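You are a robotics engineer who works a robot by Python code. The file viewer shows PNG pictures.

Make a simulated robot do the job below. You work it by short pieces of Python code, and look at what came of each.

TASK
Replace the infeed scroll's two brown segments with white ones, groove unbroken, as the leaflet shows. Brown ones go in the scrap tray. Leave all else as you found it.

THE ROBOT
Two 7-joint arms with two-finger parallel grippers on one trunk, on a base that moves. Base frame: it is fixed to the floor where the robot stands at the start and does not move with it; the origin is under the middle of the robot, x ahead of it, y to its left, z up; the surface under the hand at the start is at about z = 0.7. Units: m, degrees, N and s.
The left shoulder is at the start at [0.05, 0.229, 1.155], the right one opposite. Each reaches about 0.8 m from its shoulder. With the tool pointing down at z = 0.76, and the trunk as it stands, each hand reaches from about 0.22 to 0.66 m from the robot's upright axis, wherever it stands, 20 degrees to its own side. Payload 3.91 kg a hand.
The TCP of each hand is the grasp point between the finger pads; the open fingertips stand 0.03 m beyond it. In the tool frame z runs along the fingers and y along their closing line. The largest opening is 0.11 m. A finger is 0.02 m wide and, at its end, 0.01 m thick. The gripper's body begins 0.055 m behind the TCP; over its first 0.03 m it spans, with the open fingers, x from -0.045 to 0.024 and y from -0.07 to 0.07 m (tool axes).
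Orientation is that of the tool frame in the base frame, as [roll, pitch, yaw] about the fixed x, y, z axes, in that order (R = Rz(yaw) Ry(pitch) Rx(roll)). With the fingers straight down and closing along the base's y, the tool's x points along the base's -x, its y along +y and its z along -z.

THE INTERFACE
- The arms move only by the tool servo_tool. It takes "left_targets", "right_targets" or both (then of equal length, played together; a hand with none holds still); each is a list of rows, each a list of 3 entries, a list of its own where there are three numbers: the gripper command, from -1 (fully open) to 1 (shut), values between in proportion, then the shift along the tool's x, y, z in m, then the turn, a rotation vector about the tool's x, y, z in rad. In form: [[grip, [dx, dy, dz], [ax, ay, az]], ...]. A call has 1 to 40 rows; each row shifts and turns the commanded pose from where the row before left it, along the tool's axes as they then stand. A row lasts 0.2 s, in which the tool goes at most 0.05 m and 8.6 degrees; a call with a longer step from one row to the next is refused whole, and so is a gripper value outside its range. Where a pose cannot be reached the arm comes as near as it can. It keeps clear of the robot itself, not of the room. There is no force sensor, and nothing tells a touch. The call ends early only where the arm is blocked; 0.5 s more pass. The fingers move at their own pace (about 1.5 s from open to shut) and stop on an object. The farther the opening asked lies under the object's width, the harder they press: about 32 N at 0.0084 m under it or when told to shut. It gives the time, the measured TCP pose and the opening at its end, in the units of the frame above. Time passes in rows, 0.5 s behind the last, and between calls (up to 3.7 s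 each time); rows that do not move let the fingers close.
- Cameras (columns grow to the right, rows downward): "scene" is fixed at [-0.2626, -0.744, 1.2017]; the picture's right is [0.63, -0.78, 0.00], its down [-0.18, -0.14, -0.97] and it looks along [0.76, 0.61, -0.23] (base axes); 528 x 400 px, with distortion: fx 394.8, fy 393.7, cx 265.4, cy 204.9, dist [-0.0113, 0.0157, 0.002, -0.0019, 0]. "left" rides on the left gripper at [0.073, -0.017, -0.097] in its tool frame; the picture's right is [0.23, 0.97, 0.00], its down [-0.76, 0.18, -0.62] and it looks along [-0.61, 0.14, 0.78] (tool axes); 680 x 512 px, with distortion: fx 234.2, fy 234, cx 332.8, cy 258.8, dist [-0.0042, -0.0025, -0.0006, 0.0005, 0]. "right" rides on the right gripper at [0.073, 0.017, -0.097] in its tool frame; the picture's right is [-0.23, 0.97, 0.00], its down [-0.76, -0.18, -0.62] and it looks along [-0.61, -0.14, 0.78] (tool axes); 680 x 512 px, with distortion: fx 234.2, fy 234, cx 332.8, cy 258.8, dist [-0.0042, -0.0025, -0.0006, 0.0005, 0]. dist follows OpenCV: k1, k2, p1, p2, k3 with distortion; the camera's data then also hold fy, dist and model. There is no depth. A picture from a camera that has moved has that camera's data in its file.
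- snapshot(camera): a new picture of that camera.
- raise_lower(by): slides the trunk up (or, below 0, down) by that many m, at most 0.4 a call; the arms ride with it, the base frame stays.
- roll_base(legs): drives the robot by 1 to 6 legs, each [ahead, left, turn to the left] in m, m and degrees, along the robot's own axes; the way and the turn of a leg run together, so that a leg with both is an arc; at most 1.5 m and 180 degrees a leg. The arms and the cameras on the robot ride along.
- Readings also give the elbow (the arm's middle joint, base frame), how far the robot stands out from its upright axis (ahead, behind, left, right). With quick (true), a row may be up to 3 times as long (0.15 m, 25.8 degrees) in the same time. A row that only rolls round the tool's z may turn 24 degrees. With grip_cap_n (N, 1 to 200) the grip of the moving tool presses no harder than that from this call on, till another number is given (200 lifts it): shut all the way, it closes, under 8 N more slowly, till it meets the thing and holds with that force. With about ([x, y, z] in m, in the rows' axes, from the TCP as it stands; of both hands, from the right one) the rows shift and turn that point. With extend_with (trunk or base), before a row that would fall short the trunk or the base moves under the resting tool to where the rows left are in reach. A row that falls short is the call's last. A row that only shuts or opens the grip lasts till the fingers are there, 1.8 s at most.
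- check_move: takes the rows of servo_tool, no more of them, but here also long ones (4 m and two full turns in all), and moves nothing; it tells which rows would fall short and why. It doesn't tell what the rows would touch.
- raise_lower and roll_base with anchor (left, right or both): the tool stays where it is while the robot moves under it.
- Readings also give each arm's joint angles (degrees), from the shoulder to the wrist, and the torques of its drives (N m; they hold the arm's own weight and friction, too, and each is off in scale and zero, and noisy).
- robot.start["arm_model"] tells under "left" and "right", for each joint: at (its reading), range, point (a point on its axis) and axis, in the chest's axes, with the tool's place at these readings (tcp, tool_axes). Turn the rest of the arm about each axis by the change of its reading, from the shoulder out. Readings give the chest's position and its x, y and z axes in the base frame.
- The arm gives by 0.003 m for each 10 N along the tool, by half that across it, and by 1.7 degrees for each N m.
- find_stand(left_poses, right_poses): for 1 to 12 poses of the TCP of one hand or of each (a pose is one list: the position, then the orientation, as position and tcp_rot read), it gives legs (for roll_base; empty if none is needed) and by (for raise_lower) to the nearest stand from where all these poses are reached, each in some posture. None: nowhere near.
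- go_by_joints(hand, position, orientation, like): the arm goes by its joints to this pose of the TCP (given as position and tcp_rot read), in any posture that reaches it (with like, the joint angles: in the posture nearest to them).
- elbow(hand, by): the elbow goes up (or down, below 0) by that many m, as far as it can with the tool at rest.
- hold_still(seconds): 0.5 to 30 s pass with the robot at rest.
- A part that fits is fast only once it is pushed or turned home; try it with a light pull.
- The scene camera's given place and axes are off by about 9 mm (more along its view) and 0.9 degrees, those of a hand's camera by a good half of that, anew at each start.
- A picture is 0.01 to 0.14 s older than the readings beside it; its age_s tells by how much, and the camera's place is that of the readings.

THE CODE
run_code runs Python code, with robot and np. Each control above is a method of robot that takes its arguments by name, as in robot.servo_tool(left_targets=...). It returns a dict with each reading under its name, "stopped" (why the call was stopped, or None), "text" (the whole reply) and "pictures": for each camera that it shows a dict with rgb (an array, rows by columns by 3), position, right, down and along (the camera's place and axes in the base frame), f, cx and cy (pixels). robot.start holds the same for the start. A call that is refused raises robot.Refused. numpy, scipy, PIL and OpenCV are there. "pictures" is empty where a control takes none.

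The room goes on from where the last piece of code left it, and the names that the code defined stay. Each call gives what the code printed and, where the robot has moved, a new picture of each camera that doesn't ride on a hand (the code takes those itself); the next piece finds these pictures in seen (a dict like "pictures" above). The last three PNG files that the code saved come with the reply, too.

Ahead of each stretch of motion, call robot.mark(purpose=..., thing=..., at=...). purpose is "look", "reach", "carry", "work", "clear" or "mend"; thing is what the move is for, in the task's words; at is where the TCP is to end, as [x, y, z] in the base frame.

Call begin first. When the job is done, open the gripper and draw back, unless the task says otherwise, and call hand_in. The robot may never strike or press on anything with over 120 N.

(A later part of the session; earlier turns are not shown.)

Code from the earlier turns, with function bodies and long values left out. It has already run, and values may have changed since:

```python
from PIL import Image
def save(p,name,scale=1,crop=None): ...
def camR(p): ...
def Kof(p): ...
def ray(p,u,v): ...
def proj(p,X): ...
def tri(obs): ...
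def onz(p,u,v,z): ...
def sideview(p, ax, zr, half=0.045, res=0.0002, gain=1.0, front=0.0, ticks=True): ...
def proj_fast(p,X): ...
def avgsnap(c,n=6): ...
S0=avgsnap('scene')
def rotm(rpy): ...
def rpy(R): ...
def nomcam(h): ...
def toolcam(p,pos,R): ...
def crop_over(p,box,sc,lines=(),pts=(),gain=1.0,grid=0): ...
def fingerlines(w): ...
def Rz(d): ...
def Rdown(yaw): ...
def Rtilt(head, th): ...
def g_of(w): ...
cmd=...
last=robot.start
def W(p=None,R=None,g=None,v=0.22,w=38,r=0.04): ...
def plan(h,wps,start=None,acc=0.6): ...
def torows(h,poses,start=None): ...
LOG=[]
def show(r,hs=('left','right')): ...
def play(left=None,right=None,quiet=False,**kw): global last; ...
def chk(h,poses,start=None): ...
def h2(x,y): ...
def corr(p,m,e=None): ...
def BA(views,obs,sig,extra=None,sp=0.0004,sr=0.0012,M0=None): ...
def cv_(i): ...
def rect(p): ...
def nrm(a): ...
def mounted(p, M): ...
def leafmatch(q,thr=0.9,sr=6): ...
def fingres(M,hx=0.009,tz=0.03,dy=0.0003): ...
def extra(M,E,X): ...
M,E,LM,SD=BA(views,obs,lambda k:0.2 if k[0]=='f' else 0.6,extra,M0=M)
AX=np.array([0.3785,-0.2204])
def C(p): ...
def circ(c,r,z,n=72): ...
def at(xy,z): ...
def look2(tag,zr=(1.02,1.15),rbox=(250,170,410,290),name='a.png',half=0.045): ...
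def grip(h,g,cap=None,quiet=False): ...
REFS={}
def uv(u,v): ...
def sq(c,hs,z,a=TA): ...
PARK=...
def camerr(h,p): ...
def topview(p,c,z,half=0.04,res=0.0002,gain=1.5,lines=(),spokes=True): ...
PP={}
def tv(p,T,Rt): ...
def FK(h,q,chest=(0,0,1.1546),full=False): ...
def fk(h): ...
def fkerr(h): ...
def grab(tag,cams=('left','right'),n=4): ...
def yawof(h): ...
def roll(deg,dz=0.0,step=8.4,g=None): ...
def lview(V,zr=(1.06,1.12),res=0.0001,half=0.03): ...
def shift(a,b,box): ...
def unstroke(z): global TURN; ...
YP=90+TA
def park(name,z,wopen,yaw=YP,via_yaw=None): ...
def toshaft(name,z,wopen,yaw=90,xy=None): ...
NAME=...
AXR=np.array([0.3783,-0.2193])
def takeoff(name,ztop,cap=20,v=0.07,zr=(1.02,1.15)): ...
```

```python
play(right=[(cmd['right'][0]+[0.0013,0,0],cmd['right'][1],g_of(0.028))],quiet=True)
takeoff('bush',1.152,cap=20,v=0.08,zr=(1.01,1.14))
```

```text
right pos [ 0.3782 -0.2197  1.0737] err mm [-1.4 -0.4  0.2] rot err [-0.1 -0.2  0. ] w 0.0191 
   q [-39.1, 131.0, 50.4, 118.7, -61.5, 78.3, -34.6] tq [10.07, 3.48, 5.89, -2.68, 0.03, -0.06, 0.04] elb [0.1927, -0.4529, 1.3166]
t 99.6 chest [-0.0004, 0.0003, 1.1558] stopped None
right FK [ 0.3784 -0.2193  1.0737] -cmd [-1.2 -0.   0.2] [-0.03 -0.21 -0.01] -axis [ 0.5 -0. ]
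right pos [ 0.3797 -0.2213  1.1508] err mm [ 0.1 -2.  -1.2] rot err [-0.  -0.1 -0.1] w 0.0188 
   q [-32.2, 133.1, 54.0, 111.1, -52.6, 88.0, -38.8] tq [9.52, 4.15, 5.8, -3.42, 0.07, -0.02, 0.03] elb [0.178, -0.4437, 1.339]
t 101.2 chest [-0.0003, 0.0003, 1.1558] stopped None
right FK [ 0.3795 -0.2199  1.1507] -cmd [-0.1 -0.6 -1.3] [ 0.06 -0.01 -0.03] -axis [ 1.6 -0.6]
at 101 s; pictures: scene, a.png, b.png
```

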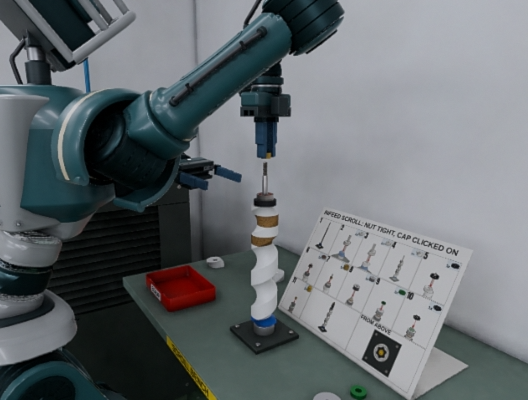

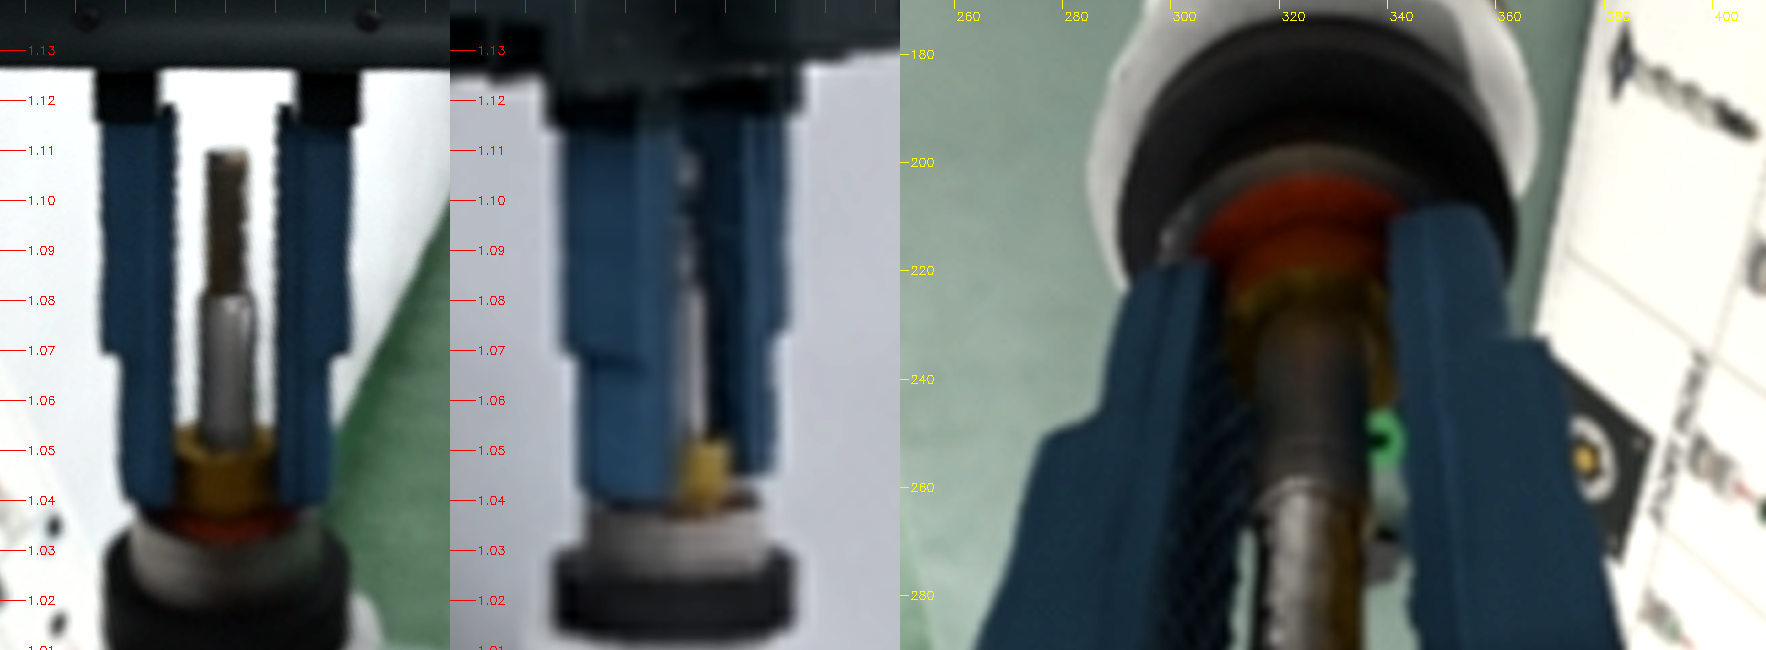

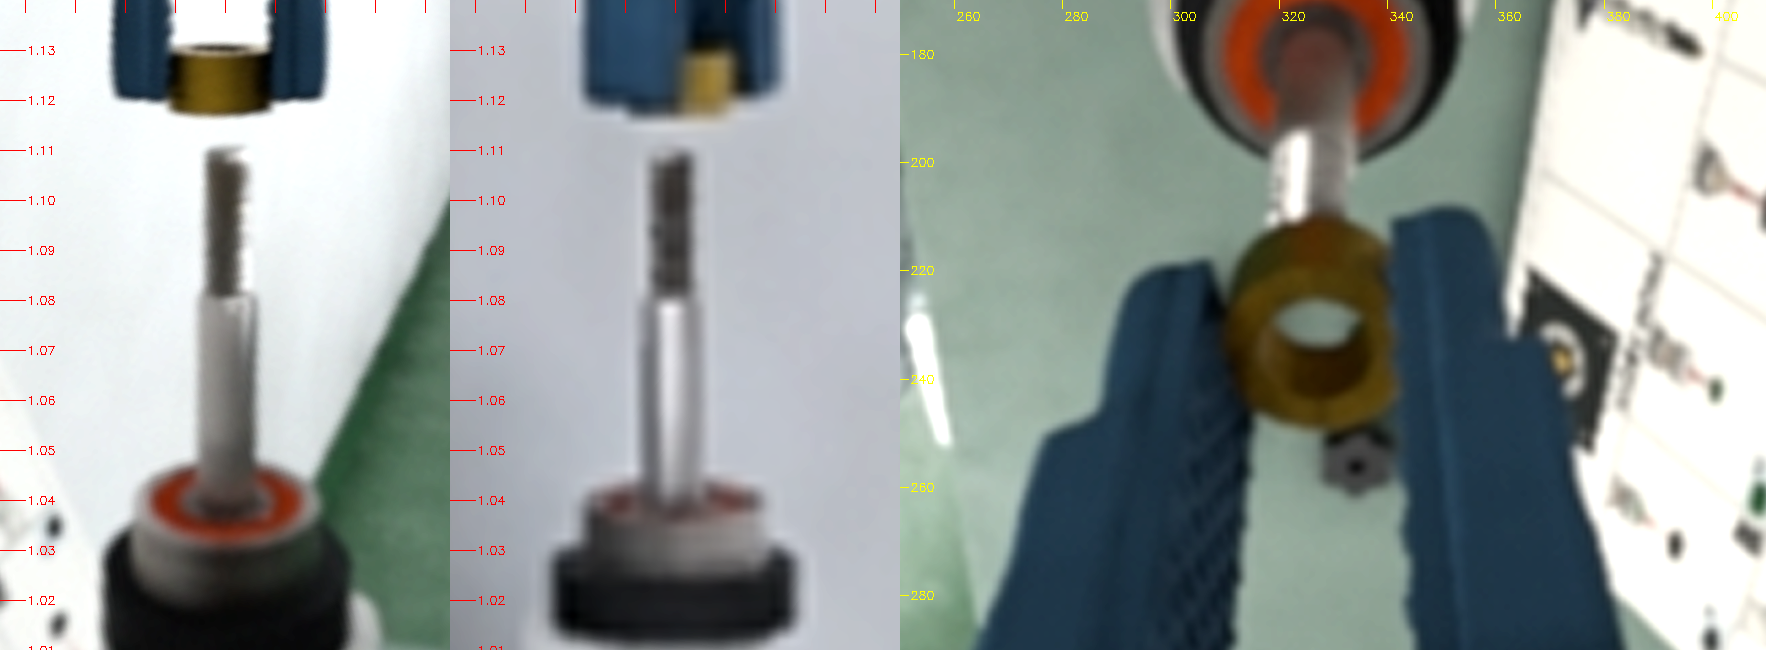

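```python
def midof(xy): d=xy-AXR;return AXR+d/np.linalg.norm(d)*0.175
def park(name,z,wopen,yaw=YP):
    xy=PARK[name];y0=yawof('right')%360
    robot.mark(purpose='carry',thing=NAME[name],at=list(at(xy,z)))
    play(right=plan('right',[W(at(midof(xy),cmd['right'][0][2]-0.005),Rdown(y0+(yaw-y0)*0.35),r=0.08),W(at(xy,0.80),Rdown(yaw),r=0.05),W(at(xy,z+0.011),v=0.12),W(at(xy,z),v=0.025)]));fkerr('right')
    REFS[name+'_park']=grab(name+'_park',('right',));PP[name]=[np.array(cmd['right'][0]),np.array(cmd['right'][1])]
    robot.mark(purpose='clear',thing=NAME[name],at=list(at(xy,0.80)))
    grip('right',g_of(wopen),quiet=True)
    REFS[name+'_rel']=grab(name+'_rel',('right',))
    Image.fromarray(np.hstack([crop_over(REFS[name+k]['right'],(270,170,390,290),5,gain=1.5,grid=20) for k in('_off','_park','_rel')])).save('b.png')
def toshaft(name,z,wopen,yaw=90,xy=None):
    p=cmd['right'][0];xy=AXR if xy is None else xy
    robot.mark(purpose='reach',thing=NAME[name],at=list(at(xy,z)))
    play(right=plan('right',[W(at(p,0.80),v=0.15,r=0.04),W(at(midof(p[:2]),1.16),Rdown(yaw),g_of(wopen),r=0.08),W(at(xy,1.165),r=0.025),W(at(xy,z+0.012),v=0.1),W(at(xy,z),v=0.04)]));fkerr('right')
park('bush',0.7333,0.037)
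toshaft('bearing',1.0635,0.053,xy=np.array([0.3788,-0.2193]))
V=look2('bearing_pre',(1.0,1.13),name='a.png')
```

```text
right pos [ 0.3566 -0.4196  0.7523] err mm [ 0.  -1.9 19. ] rot err [-0.12 -0.07  0.  ] w 0.0188 
   q [-65.8, 136.8, -0.8, 101.3, -67.7, 16.8, -47.7] tq [10.56, 2.96, 2.94, -0.86, -0.04, 0.01, 0.1] elb [0.2631, -0.4393, 1.228]
t 104.7 chest [-0.0005, -0.0005, 1.1533] stopped None
right FK [ 0.3579 -0.4185  0.7529] -cmd [ 1.3 -0.9 19.6] [-0.12 -0.19 -0.  ] -axis [ -20.  -199.2]
right pos [ 0.3779 -0.2171  1.0808] err mm [-0.9  2.2 17.3] rot err [ 0.1 -0.1 -0.3] w 0.0535 
   q [-32.6, 135.3, 43.1, 118.2, -56.4, 74.0, -37.6] tq [9.52, 3.08, 5.24, -3.25, -0.04, -0.11, 0.02] elb [0.1865, -0.4364, 1.3415]
t 109.9 chest [0.0003, 0.0009, 1.1559] stopped None
right FK [ 0.3788 -0.2158  1.0806] -cmd [ 0.   3.5 17.1] [ 0.1  -0.15 -0.16] -axis [0.9 3.5]
at 110 s; pictures: scene, b.png, a.png
```

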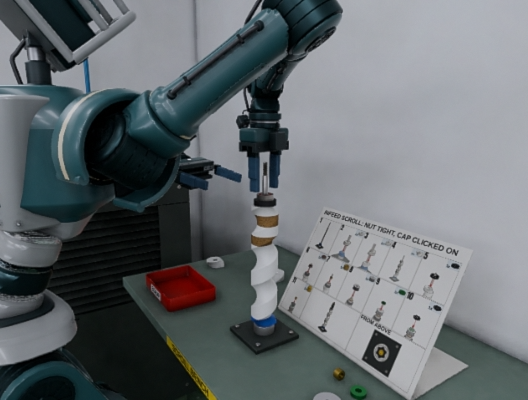

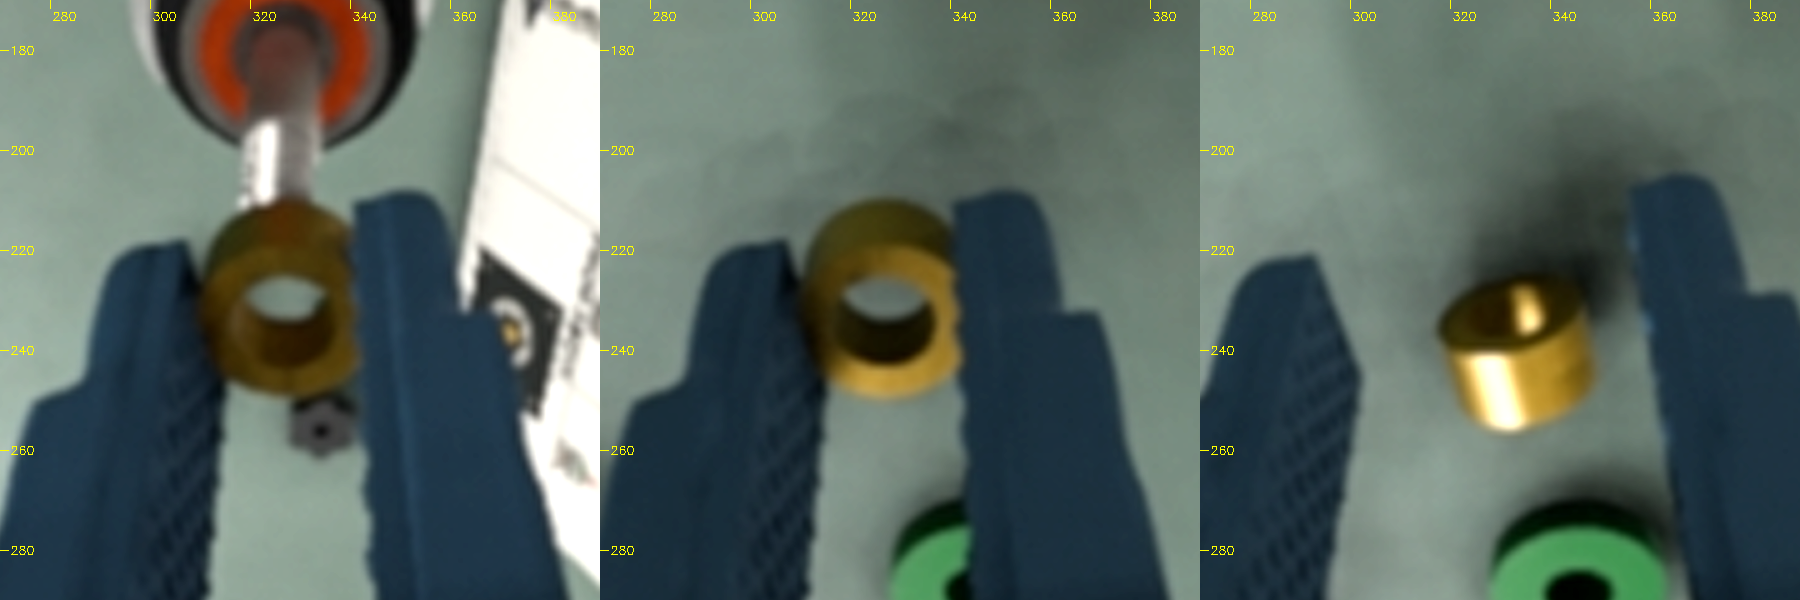

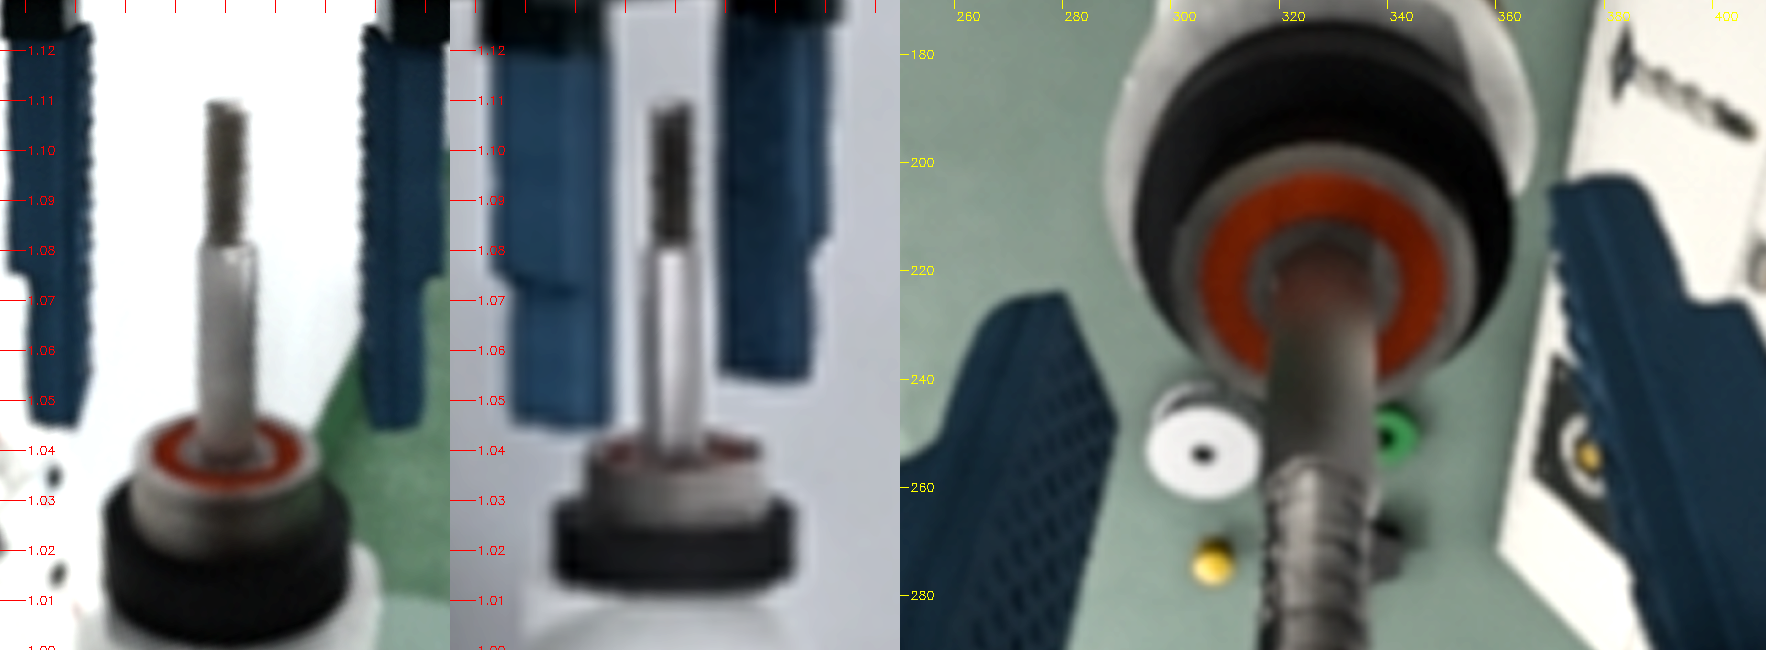

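```python
for c,r in LOG[-3:]:
    print([l for l in r['text'].split('\n') if not l.startswith(('left_','right_','chest','robot x','stands','trunk t'))],[k for k in r if not k.startswith(('left_','right_'))])
print(r['text'])
s=avgsnap('scene');Image.fromarray(crop_over(s,(290,340,390,400),12,gain=1.8,grid=10)).save('a.png')
```

```text
['time_s: 104.7', 'right hand out of reach, approached as far as the arm can: row 15 (row 15: joint 1 at its end (1 is at the shoulder); short by 0.01 m and 0.0 degrees)', "right joints allow a turn about the tool's z of: [220.0, -130.0]"] ['stopped', 'text', 'time_s', 'right hand out of reach, approached as far as the arm can', "right joints allow a turn about the tool's z of", 'trunk travel left (down, up)', 'robot x, y, heading', 'stands out', 'chest position', 'chest axes']
['time_s: 105.2', "right joints allow a turn about the tool's z of: [220.0, -130.0]"] ['stopped', 'text', 'time_s', "right joints allow a turn about the tool's z of", 'trunk travel left (down, up)', 'robot x, y, heading', 'stands out', 'chest position', 'chest axes']
['time_s: 109.9', "right joints allow a turn about the tool's z of: [220.0, -140.0]"] ['stopped', 'text', 'time_s', "right joints allow a turn about the tool's z of", 'trunk travel left (down, up)', 'robot x, y, heading', 'stands out', 'chest position', 'chest axes']
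time_s: 109.9
left_position: [0.3649, -0.076, 1.0601]
left_tcp_rot: [-178.3, -79.8, -86.4]
left_grip_width: 0.1099
left_joint angles: [90.9, 37.5, -103.5, 123.1, -44.0, -1.8, -52.5]
left_joint torques: [13.48, 0.21, 5.62, 0.98, 0.04, -0.63, 0.03]
left_elbow: [0.3074, 0.403, 1.1548]
right_position: [0.3779, -0.2171, 1.0808]
right_tcp_rot: [179.9, -0.1, 89.7]
right_grip_width: 0.0535
right_joint angles: [-32.6, 135.3, 43.1, 118.2, -56.4, 74.0, -37.6]
right_joint torques: [9.52, 3.08, 5.24, -3.25, -0.04, -0.11, 0.02]
right_elbow: [0.1865, -0.4364, 1.3415]
right joints allow a turn about the tool's z of: [220.0, -140.0]
trunk travel left (down, up): [-0.375, 0.128]
robot x, y, heading: [-0.002, -0.0012, -0.1]
stands out: [0.435, 0.295, 0.466, 0.51]
chest position: [0.0003, 0.0009, 1.1559]
chest axes: [[1.0, 0.0, -0.0001], [0.0, 1.0, 0.0], [0.0001, 0.0, 1.0]]
at 110 s; pictures: a.png
```

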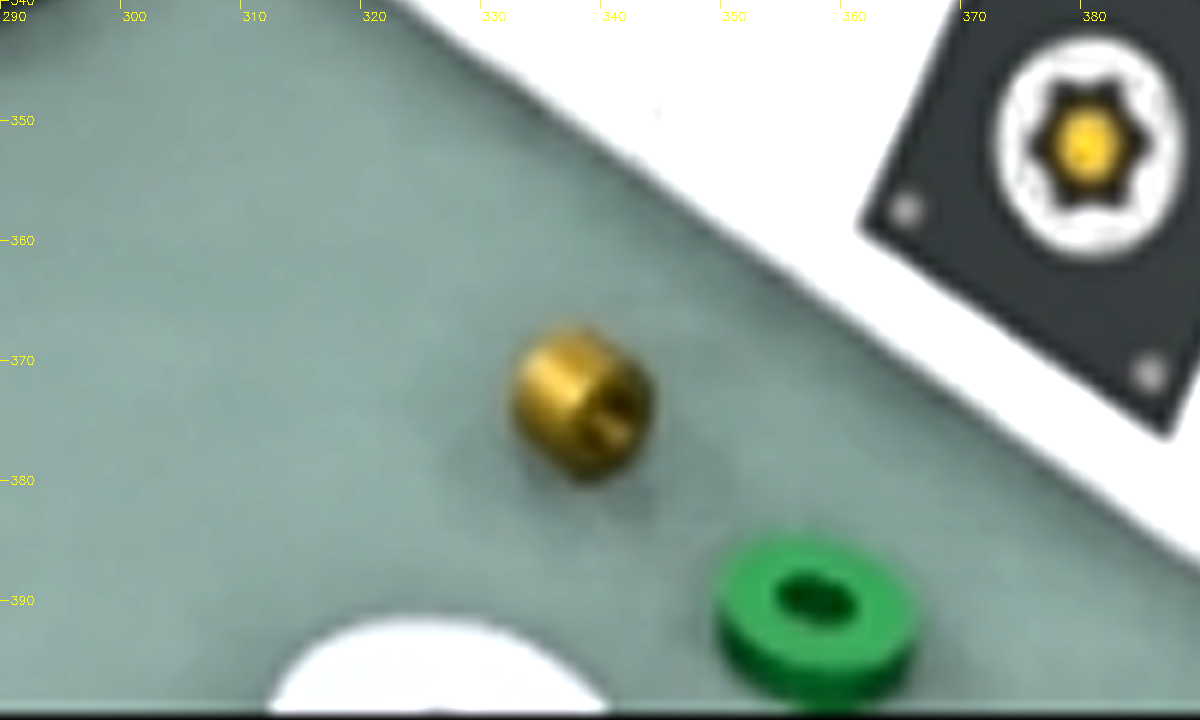

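```python
cmd['right'][0]=np.array([0.3793,-0.2161,1.0815]);cmd['right'][1]=Rdown(89.78)
def play(left=None,right=None,quiet=False,check=True,**kw):
    global last
    d={h:list(x) for h,x in(('left',left),('right',right)) if x}
    n=max(len(x) for x in d.values())
    for h in d: d[h]+= [d[h][-1]]*(n-len(d[h]))
    for i in range(0,n,40):
        rows={h+'_targets':torows(h,d[h][i:i+40]) for h in d}
        if check and n>1:
            t=robot.check_move(**rows)['text']
            if t.strip()!='every row is in reach': print('CHECK',t);raise RuntimeError('not in reach')
        r=robot.servo_tool(**rows,**kw)
        for h in d: cmd[h]=list(d[h][i:i+40][-1])
        last=r;LOG.append(({h:[np.array(cmd[h][0]),np.array(cmd[h][1]),cmd[h][2]] for h in cmd},{k:v for k,v in r.items() if k!='pictures'}))
        odd=[l for l in r['text'].split('\n') if not l.startswith(('time_s','left_','right_','chest','robot x','stands','trunk t')) and 'allow a turn' not in l]
        if odd: print('NOTE',odd)
        far=[h for h in d if np.linalg.norm(np.array(r[h+'_position'])-cmd[h][0])>0.009]
        if r['stopped'] or far or 'out of reach' in r['text']: print('STOPPED',r['stopped']);show(r);raise RuntimeError('stopped')
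    if not quiet: show(r,tuple(d))
    return r
robot.mark(purpose='reach',thing='bearing',at=list(at(AXR,1.0635)))
play(right=plan('right',[W([0.3789,-0.2193,1.0635],Rdown(90),v=0.04)]));fkerr('right')
V=look2('bearing_pre',(1.0,1.13),name='a.png')
for nm,xy in (('bearing',PARK['bearing']),('b2',uv(0.375,-0.29))):
  for md in (0.12,0.15,0.175):
    d=xy-AXR;mid=AXR+d/np.linalg.norm(d)*md
    pr=plan('right',[W(at(AXR,1.152),r=0.005),W(at(mid,1.147),Rdown(85),r=0.08),W(at(xy,0.80),Rdown(YP),r=0.05),W(at(xy,0.744),v=0.12),W(at(xy,0.733),v=0.025)])
    print(nm,md,end=' ');chk('right',pr)
```

```text
right pos [ 0.3781 -0.221   1.0641] err mm [-0.8 -1.7  0.6] rot err [ 0.1 -0.1  0.3] w 0.0535 
   q [-33.9, 134.7, 41.6, 119.2, -58.5, 72.0, -37.8] tq [9.63, 3.25, 5.5, -2.7, -0.01, -0.1, 0.0] elb [0.1898, -0.4385, 1.3356]
t 110.8 chest [0.0002, 0.0009, 1.1559] stopped None
right FK [ 0.3793 -0.2203  1.0643] -cmd [ 0.4 -1.   0.8] [ 0.1  -0.08  0.24] -axis [ 1.4 -1. ]
bearing 0.12 every row is in reach
bearing 0.15 every row is in reach
bearing 0.175 every row is in reach
b2 0.12 every row is in reach
b2 0.15 every row is in reach
b2 0.175 every row is in reach
at 111 s; pictures: scene, a.png
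```

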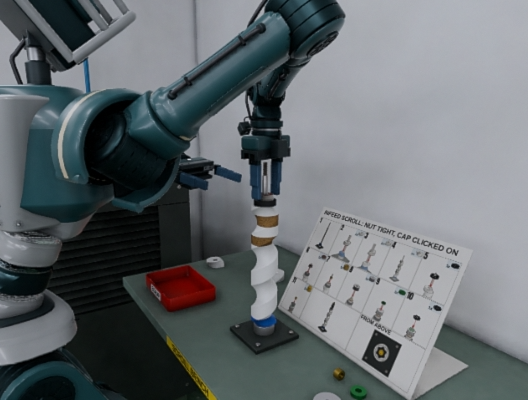

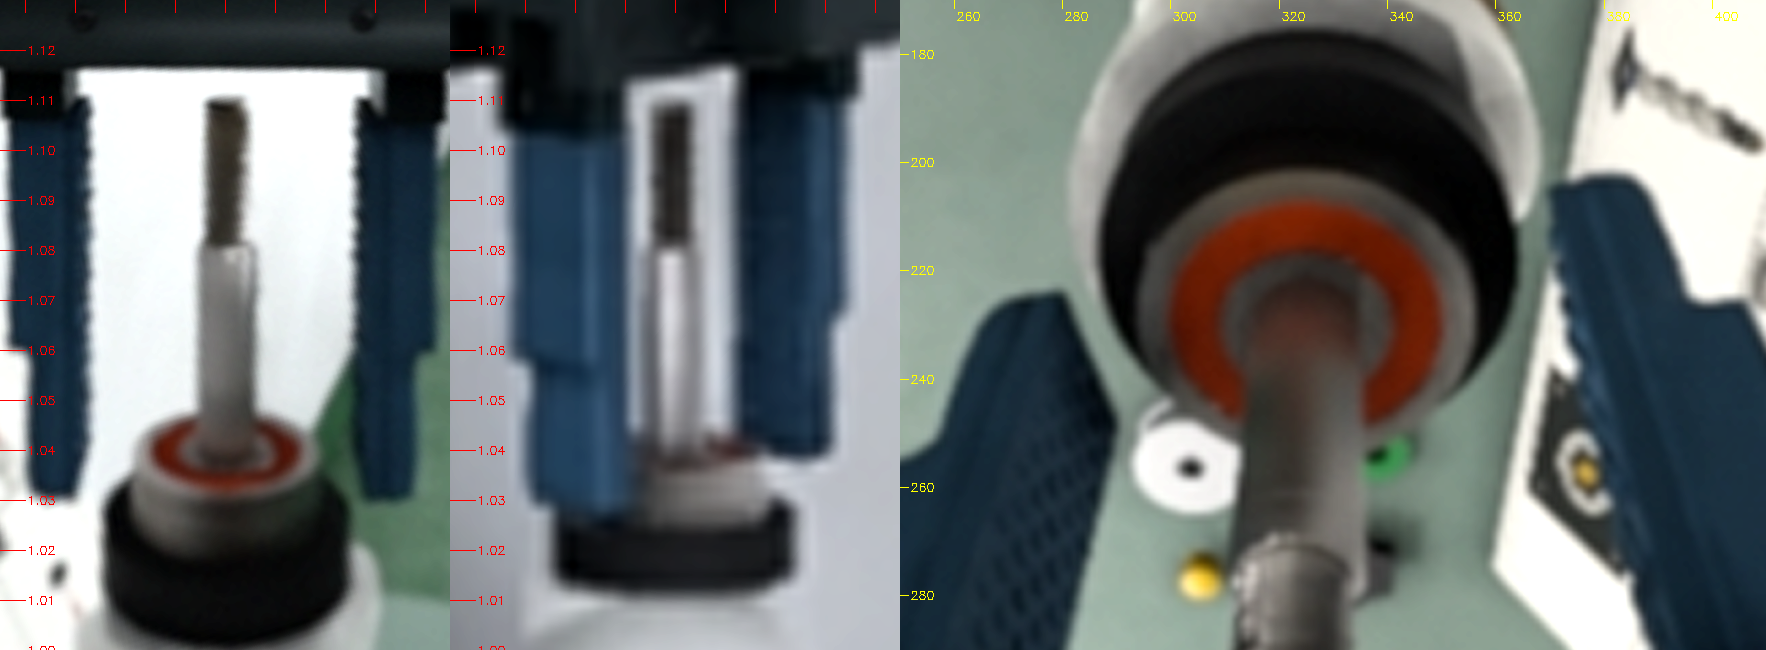

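```python
cmd['right'][0]=cmd['right'][0]+[0.0008,-0.0006,0.001];cmd['right'][1]=Rdown(90.15)
play(right=[(np.array([0.3784,-0.2193,1.0635]),Rdown(90),g_of(0.044))],quiet=True)
takeoff('bearing',1.154,cap=22,v=0.08,zr=(1.0,1.135))
```

```text
right pos [ 0.3776 -0.2205  1.0627] err mm [-0.8 -1.2 -0.8] rot err [ 0.1 -0.1 -0.2] w 0.0346 
   q [-33.7, 134.7, 41.5, 119.6, -58.6, 71.8, -37.1] tq [9.36, 3.77, 5.6, -2.88, 0.09, -0.03, 0.04] elb [0.1898, -0.4385, 1.3356]
t 112.4 chest [0.0002, 0.0009, 1.1559] stopped None
right FK [ 0.3779 -0.2198  1.0639] -cmd [-0.5 -0.5  0.4] [ 0.06 -0.19 -0.16] -axis [ 0.  -0.5]
right pos [ 0.3782 -0.2204  1.152 ] err mm [-0.2 -1.1 -2. ] rot err [ 0.1 -0.1 -0.2] w 0.0336 
   q [-26.0, 136.3, 46.2, 111.4, -48.7, 84.0, -42.0] tq [9.55, 4.07, 5.55, -3.72, 0.05, -0.08, 0.08] elb [0.1639, -0.4352, 1.3599]
t 114.0 chest [0.0003, 0.001, 1.1559] stopped None
right FK [ 0.3781 -0.2193  1.1527] -cmd [-0.3 -0.  -1.3] [ 0.03 -0.16 -0.1 ] -axis [ 0.2 -0. ]
at 114 s; pictures: scene, a.png, b.png
```

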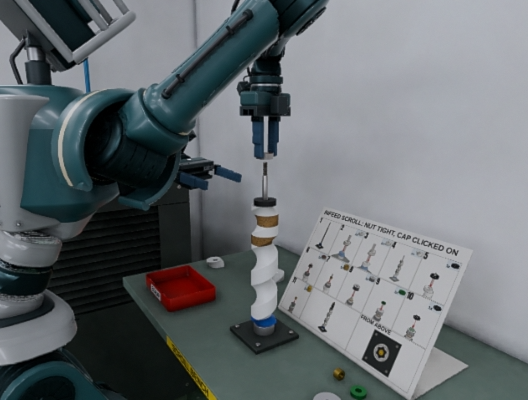

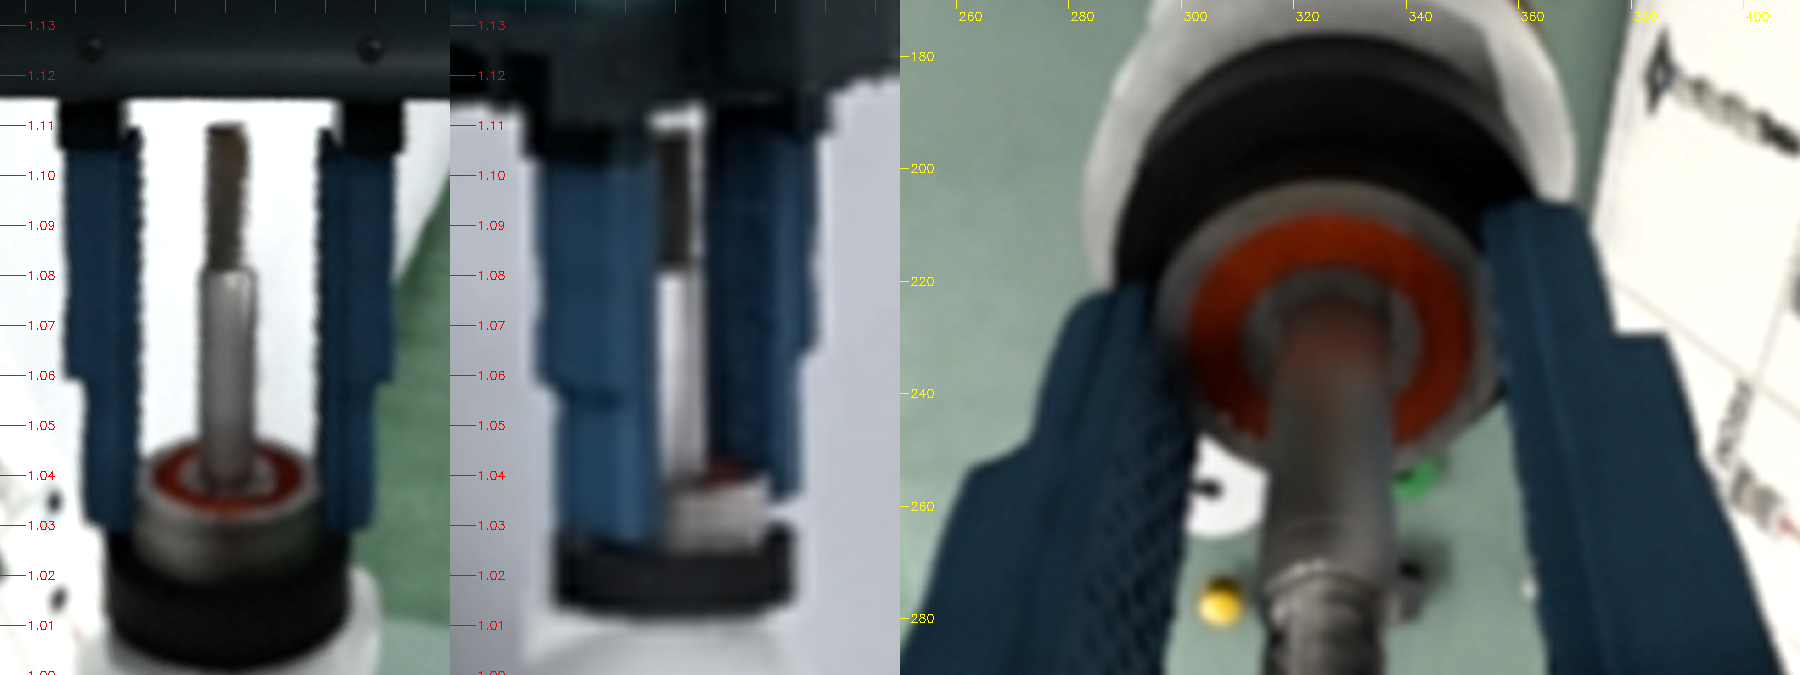

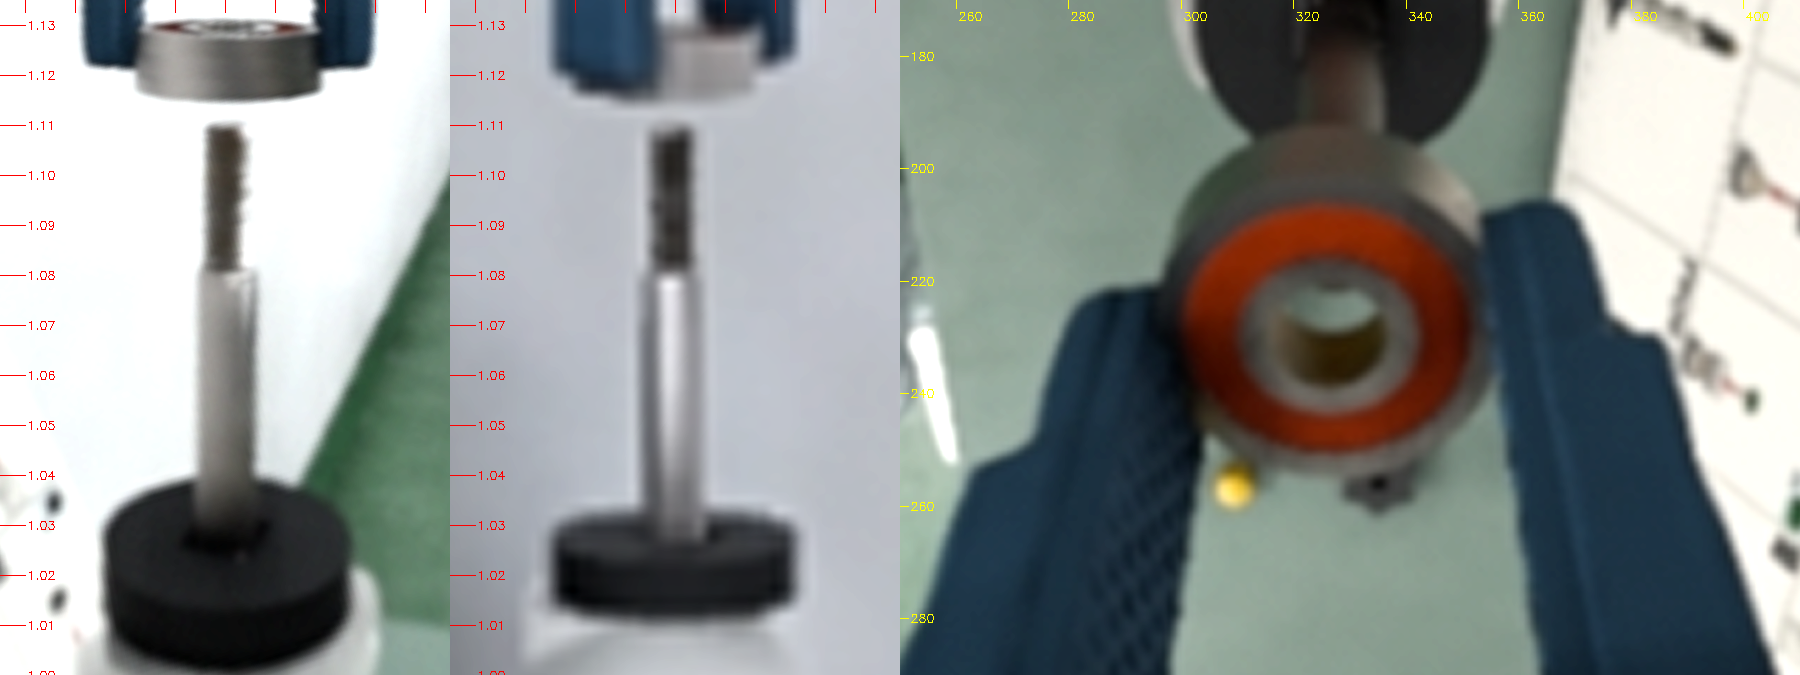

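```python
def midof(xy): d=xy-AXR;return AXR+d/np.linalg.norm(d)*0.16
park('bearing',0.7354,0.053)
```

```text
right pos [ 0.2809 -0.3918  0.7348] err mm [-0.3 -1.5 -0.6] rot err [-0.15 -0.16  0.2 ] w 0.0336 
   q [-22.2, 60.2, -5.5, 114.6, -128.6, 77.2, -49.2] tq [3.94, 8.51, 5.85, 4.22, 0.06, -0.14, 0.05] elb [0.0114, -0.4966, 0.9991]
t 117.8 chest [0.0006, -0.0001, 1.1538] stopped None
right FK [ 0.2809 -0.3915  0.7339] -cmd [-0.3 -1.2 -1.5] [-0.07 -0.11  0.13] -axis [ -97.  -172.2]
at 119 s; pictures: scene, b.png
```

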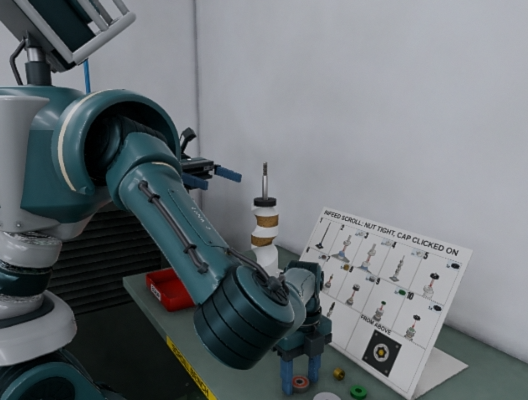

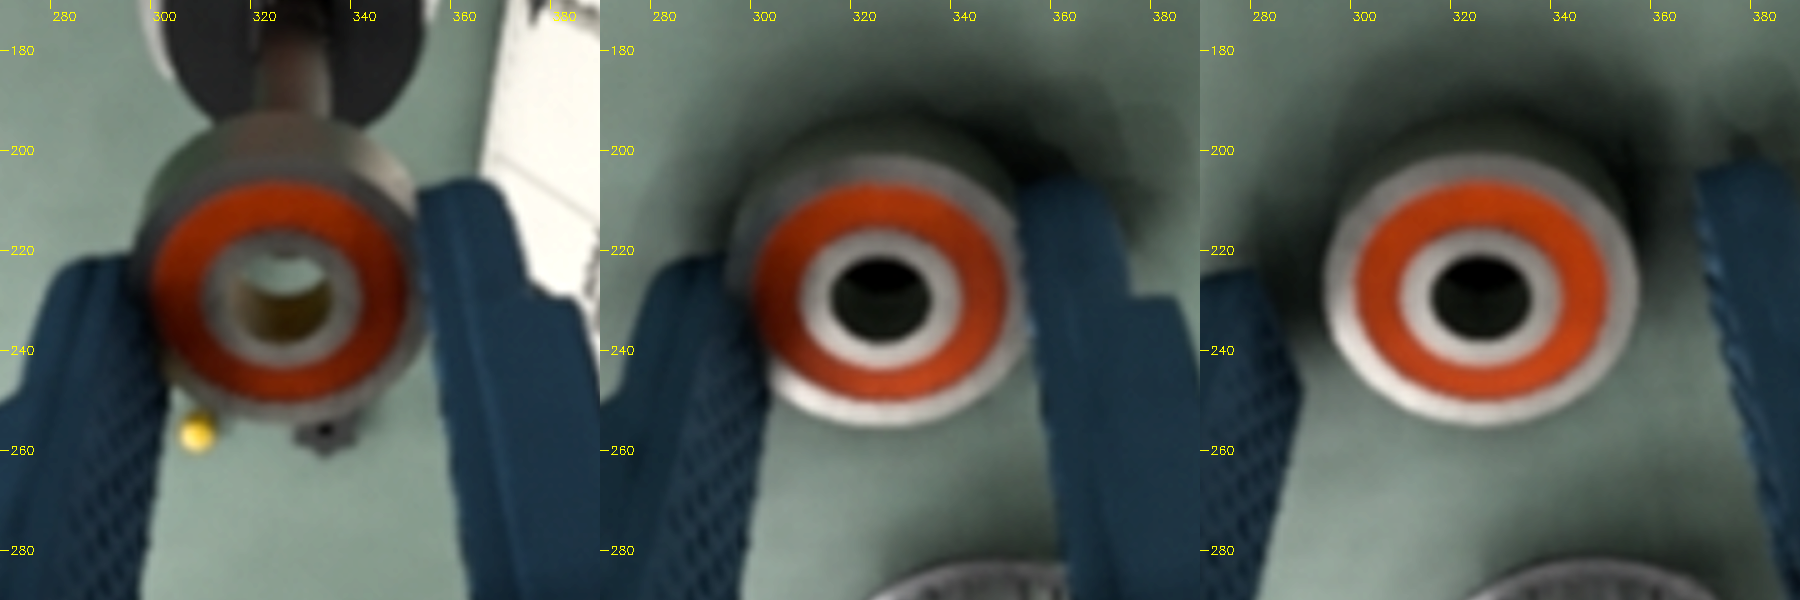

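```python
SEG=dict(R=0.030,d=0.0125,a=100.0,H=0.022,z9=0.928,g11=150.0)
def rprof(phi,m=SEG):   # radius at angle phi (deg) from the groove's centre
    x=np.abs((phi+180)%360-180)/360*4*m['H'];a=m['a']/360*4*m['H'];rho=(a*a+m['d']**2)/(2*m['d'])
    return np.where(x<a,m['R']-(np.sqrt(np.maximum(rho*rho-x*x,0))-(rho-m['d'])),m['R'])
def gaz(z,m=SEG): return m['g11']+(z-(m['z9']+2.5*m['H']))/m['H']*90
def section(c,z,g,m=SEG):
    t=np.linspace(0,360,121);r=rprof(t,m);a=np.radians(t+g);return np.stack([c[0]+r*np.cos(a),c[1]+r*np.sin(a),np.full_like(a,z)],-1)
def ridges(c,z0,z1,g0,m=SEG):
    z=np.linspace(z0,z1,max(8,int((z1-z0)/0.001)));g=g0+(z-z0)/m['H']*90
    return [np.stack([c[0]+m['R']*np.cos(np.radians(g+s*m['a'])),c[1]+m['R']*np.sin(np.radians(g+s*m['a'])),z],-1) for s in(1,-1)]
def front(p,ln,c,lim=100):
    d=np.array(p['position'][:2])-c[:2];a=np.arctan2(d[1],d[0]);b=np.arctan2(ln[:,1]-c[1],ln[:,0]-c[0]);ok=np.abs((b-a+np.pi)%(2*np.pi)-np.pi)<np.radians(lim)
    out=[];cur=[]
    for P_,o_ in zip(ln,ok):
        if o_: cur.append(P_)
        elif cur: out.append(np.array(cur));cur=[]
    if cur: out.append(np.array(cur))
    return [x for x in out if len(x)>1]
def stacklines(p,m=SEG,ks=range(0,5),zlo=None):
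    ls=[section(AX,m['z9']+k*m['H'],gaz(m['z9']+k*m['H'],m),m) for k in ks];z0=m['z9']-8*m['H'] if zlo is None else zlo
    ls+=ridges(AX,z0,m['z9']+max(ks)*m['H'],gaz(z0,m),m)
    return [y for x in ls for y in front(p,x,AX)]
def boxof(p,pts,pad=6):
    u_=proj_fast(p,np.vstack(pts));return (u_[:,0].min()-pad,u_[:,1].min()-pad,u_[:,0].max()+pad,u_[:,1].max()+pad)
def hcat(ims):
    H=max(i.shape[0] for i in ims);return np.hstack([np.pad(i,((0,H-i.shape[0]),(0,0),(0,0))) for i in ims])
def segplot(m):
    ims=[]
    for p,sc,g in((C(S0|{'cam':'scene'}),9,1.2),(cv_(2),7,1.9),(cv_(1),9,1.9)):
        ls=stacklines(p,m,zlo=0.80);ims.append(crop_over(p,boxof(p,ls),sc,ls,gain=g))
    Image.fromarray(hcat(ims)).save('a.png')
segplot(SEG)
```

```text
at 119 s; pictures: a.png
```

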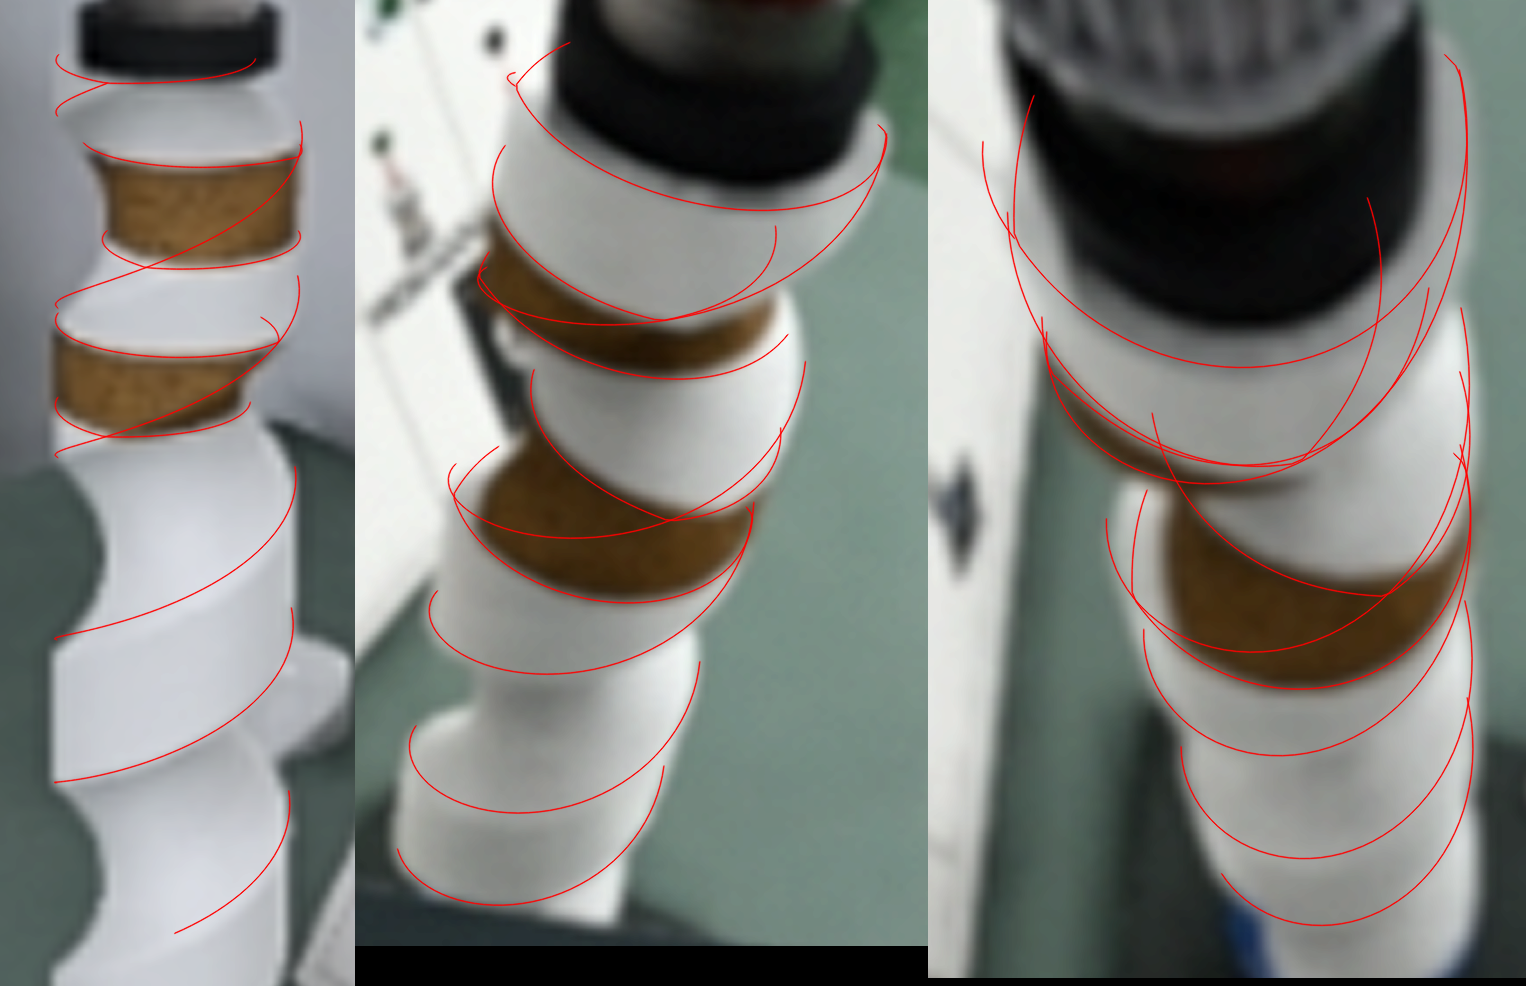

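```python
SEG.update(g11=163.6,a=106.0,z9=0.9285)
segplot(SEG)
def seglines(c,z0,gmid,bore=0.0062):
    return [section(c,z0,gmid-45),section(c,z0+0.022,gmid+45)]+ridges(c,z0,z0+0.022,gmid-45)+[sq(np.array(c[:2]),bore,z0+0.022,gmid)]
SP={'A':LM['spA'][:2].copy(),'B':LM['spB'][:2].copy()}
ims=[topview(cv_(0),SP['A'],0.7225,0.045,0.00025,1.6),topview(cv_(3),SP['A'],0.7225,0.045,0.00025,1.3),topview(cv_(0),SP['B'],0.7225,0.045,0.00025,1.6),topview(cv_(4),SP['B'],0.7225,0.045,0.00025,1.3),topview(cv_(2),SP['B'],0.7225,0.045,0.00025,2)]
Image.fromarray(hcat(ims)).save('b.png')
```

```text
at 119 s; pictures: a.png, b.png
```

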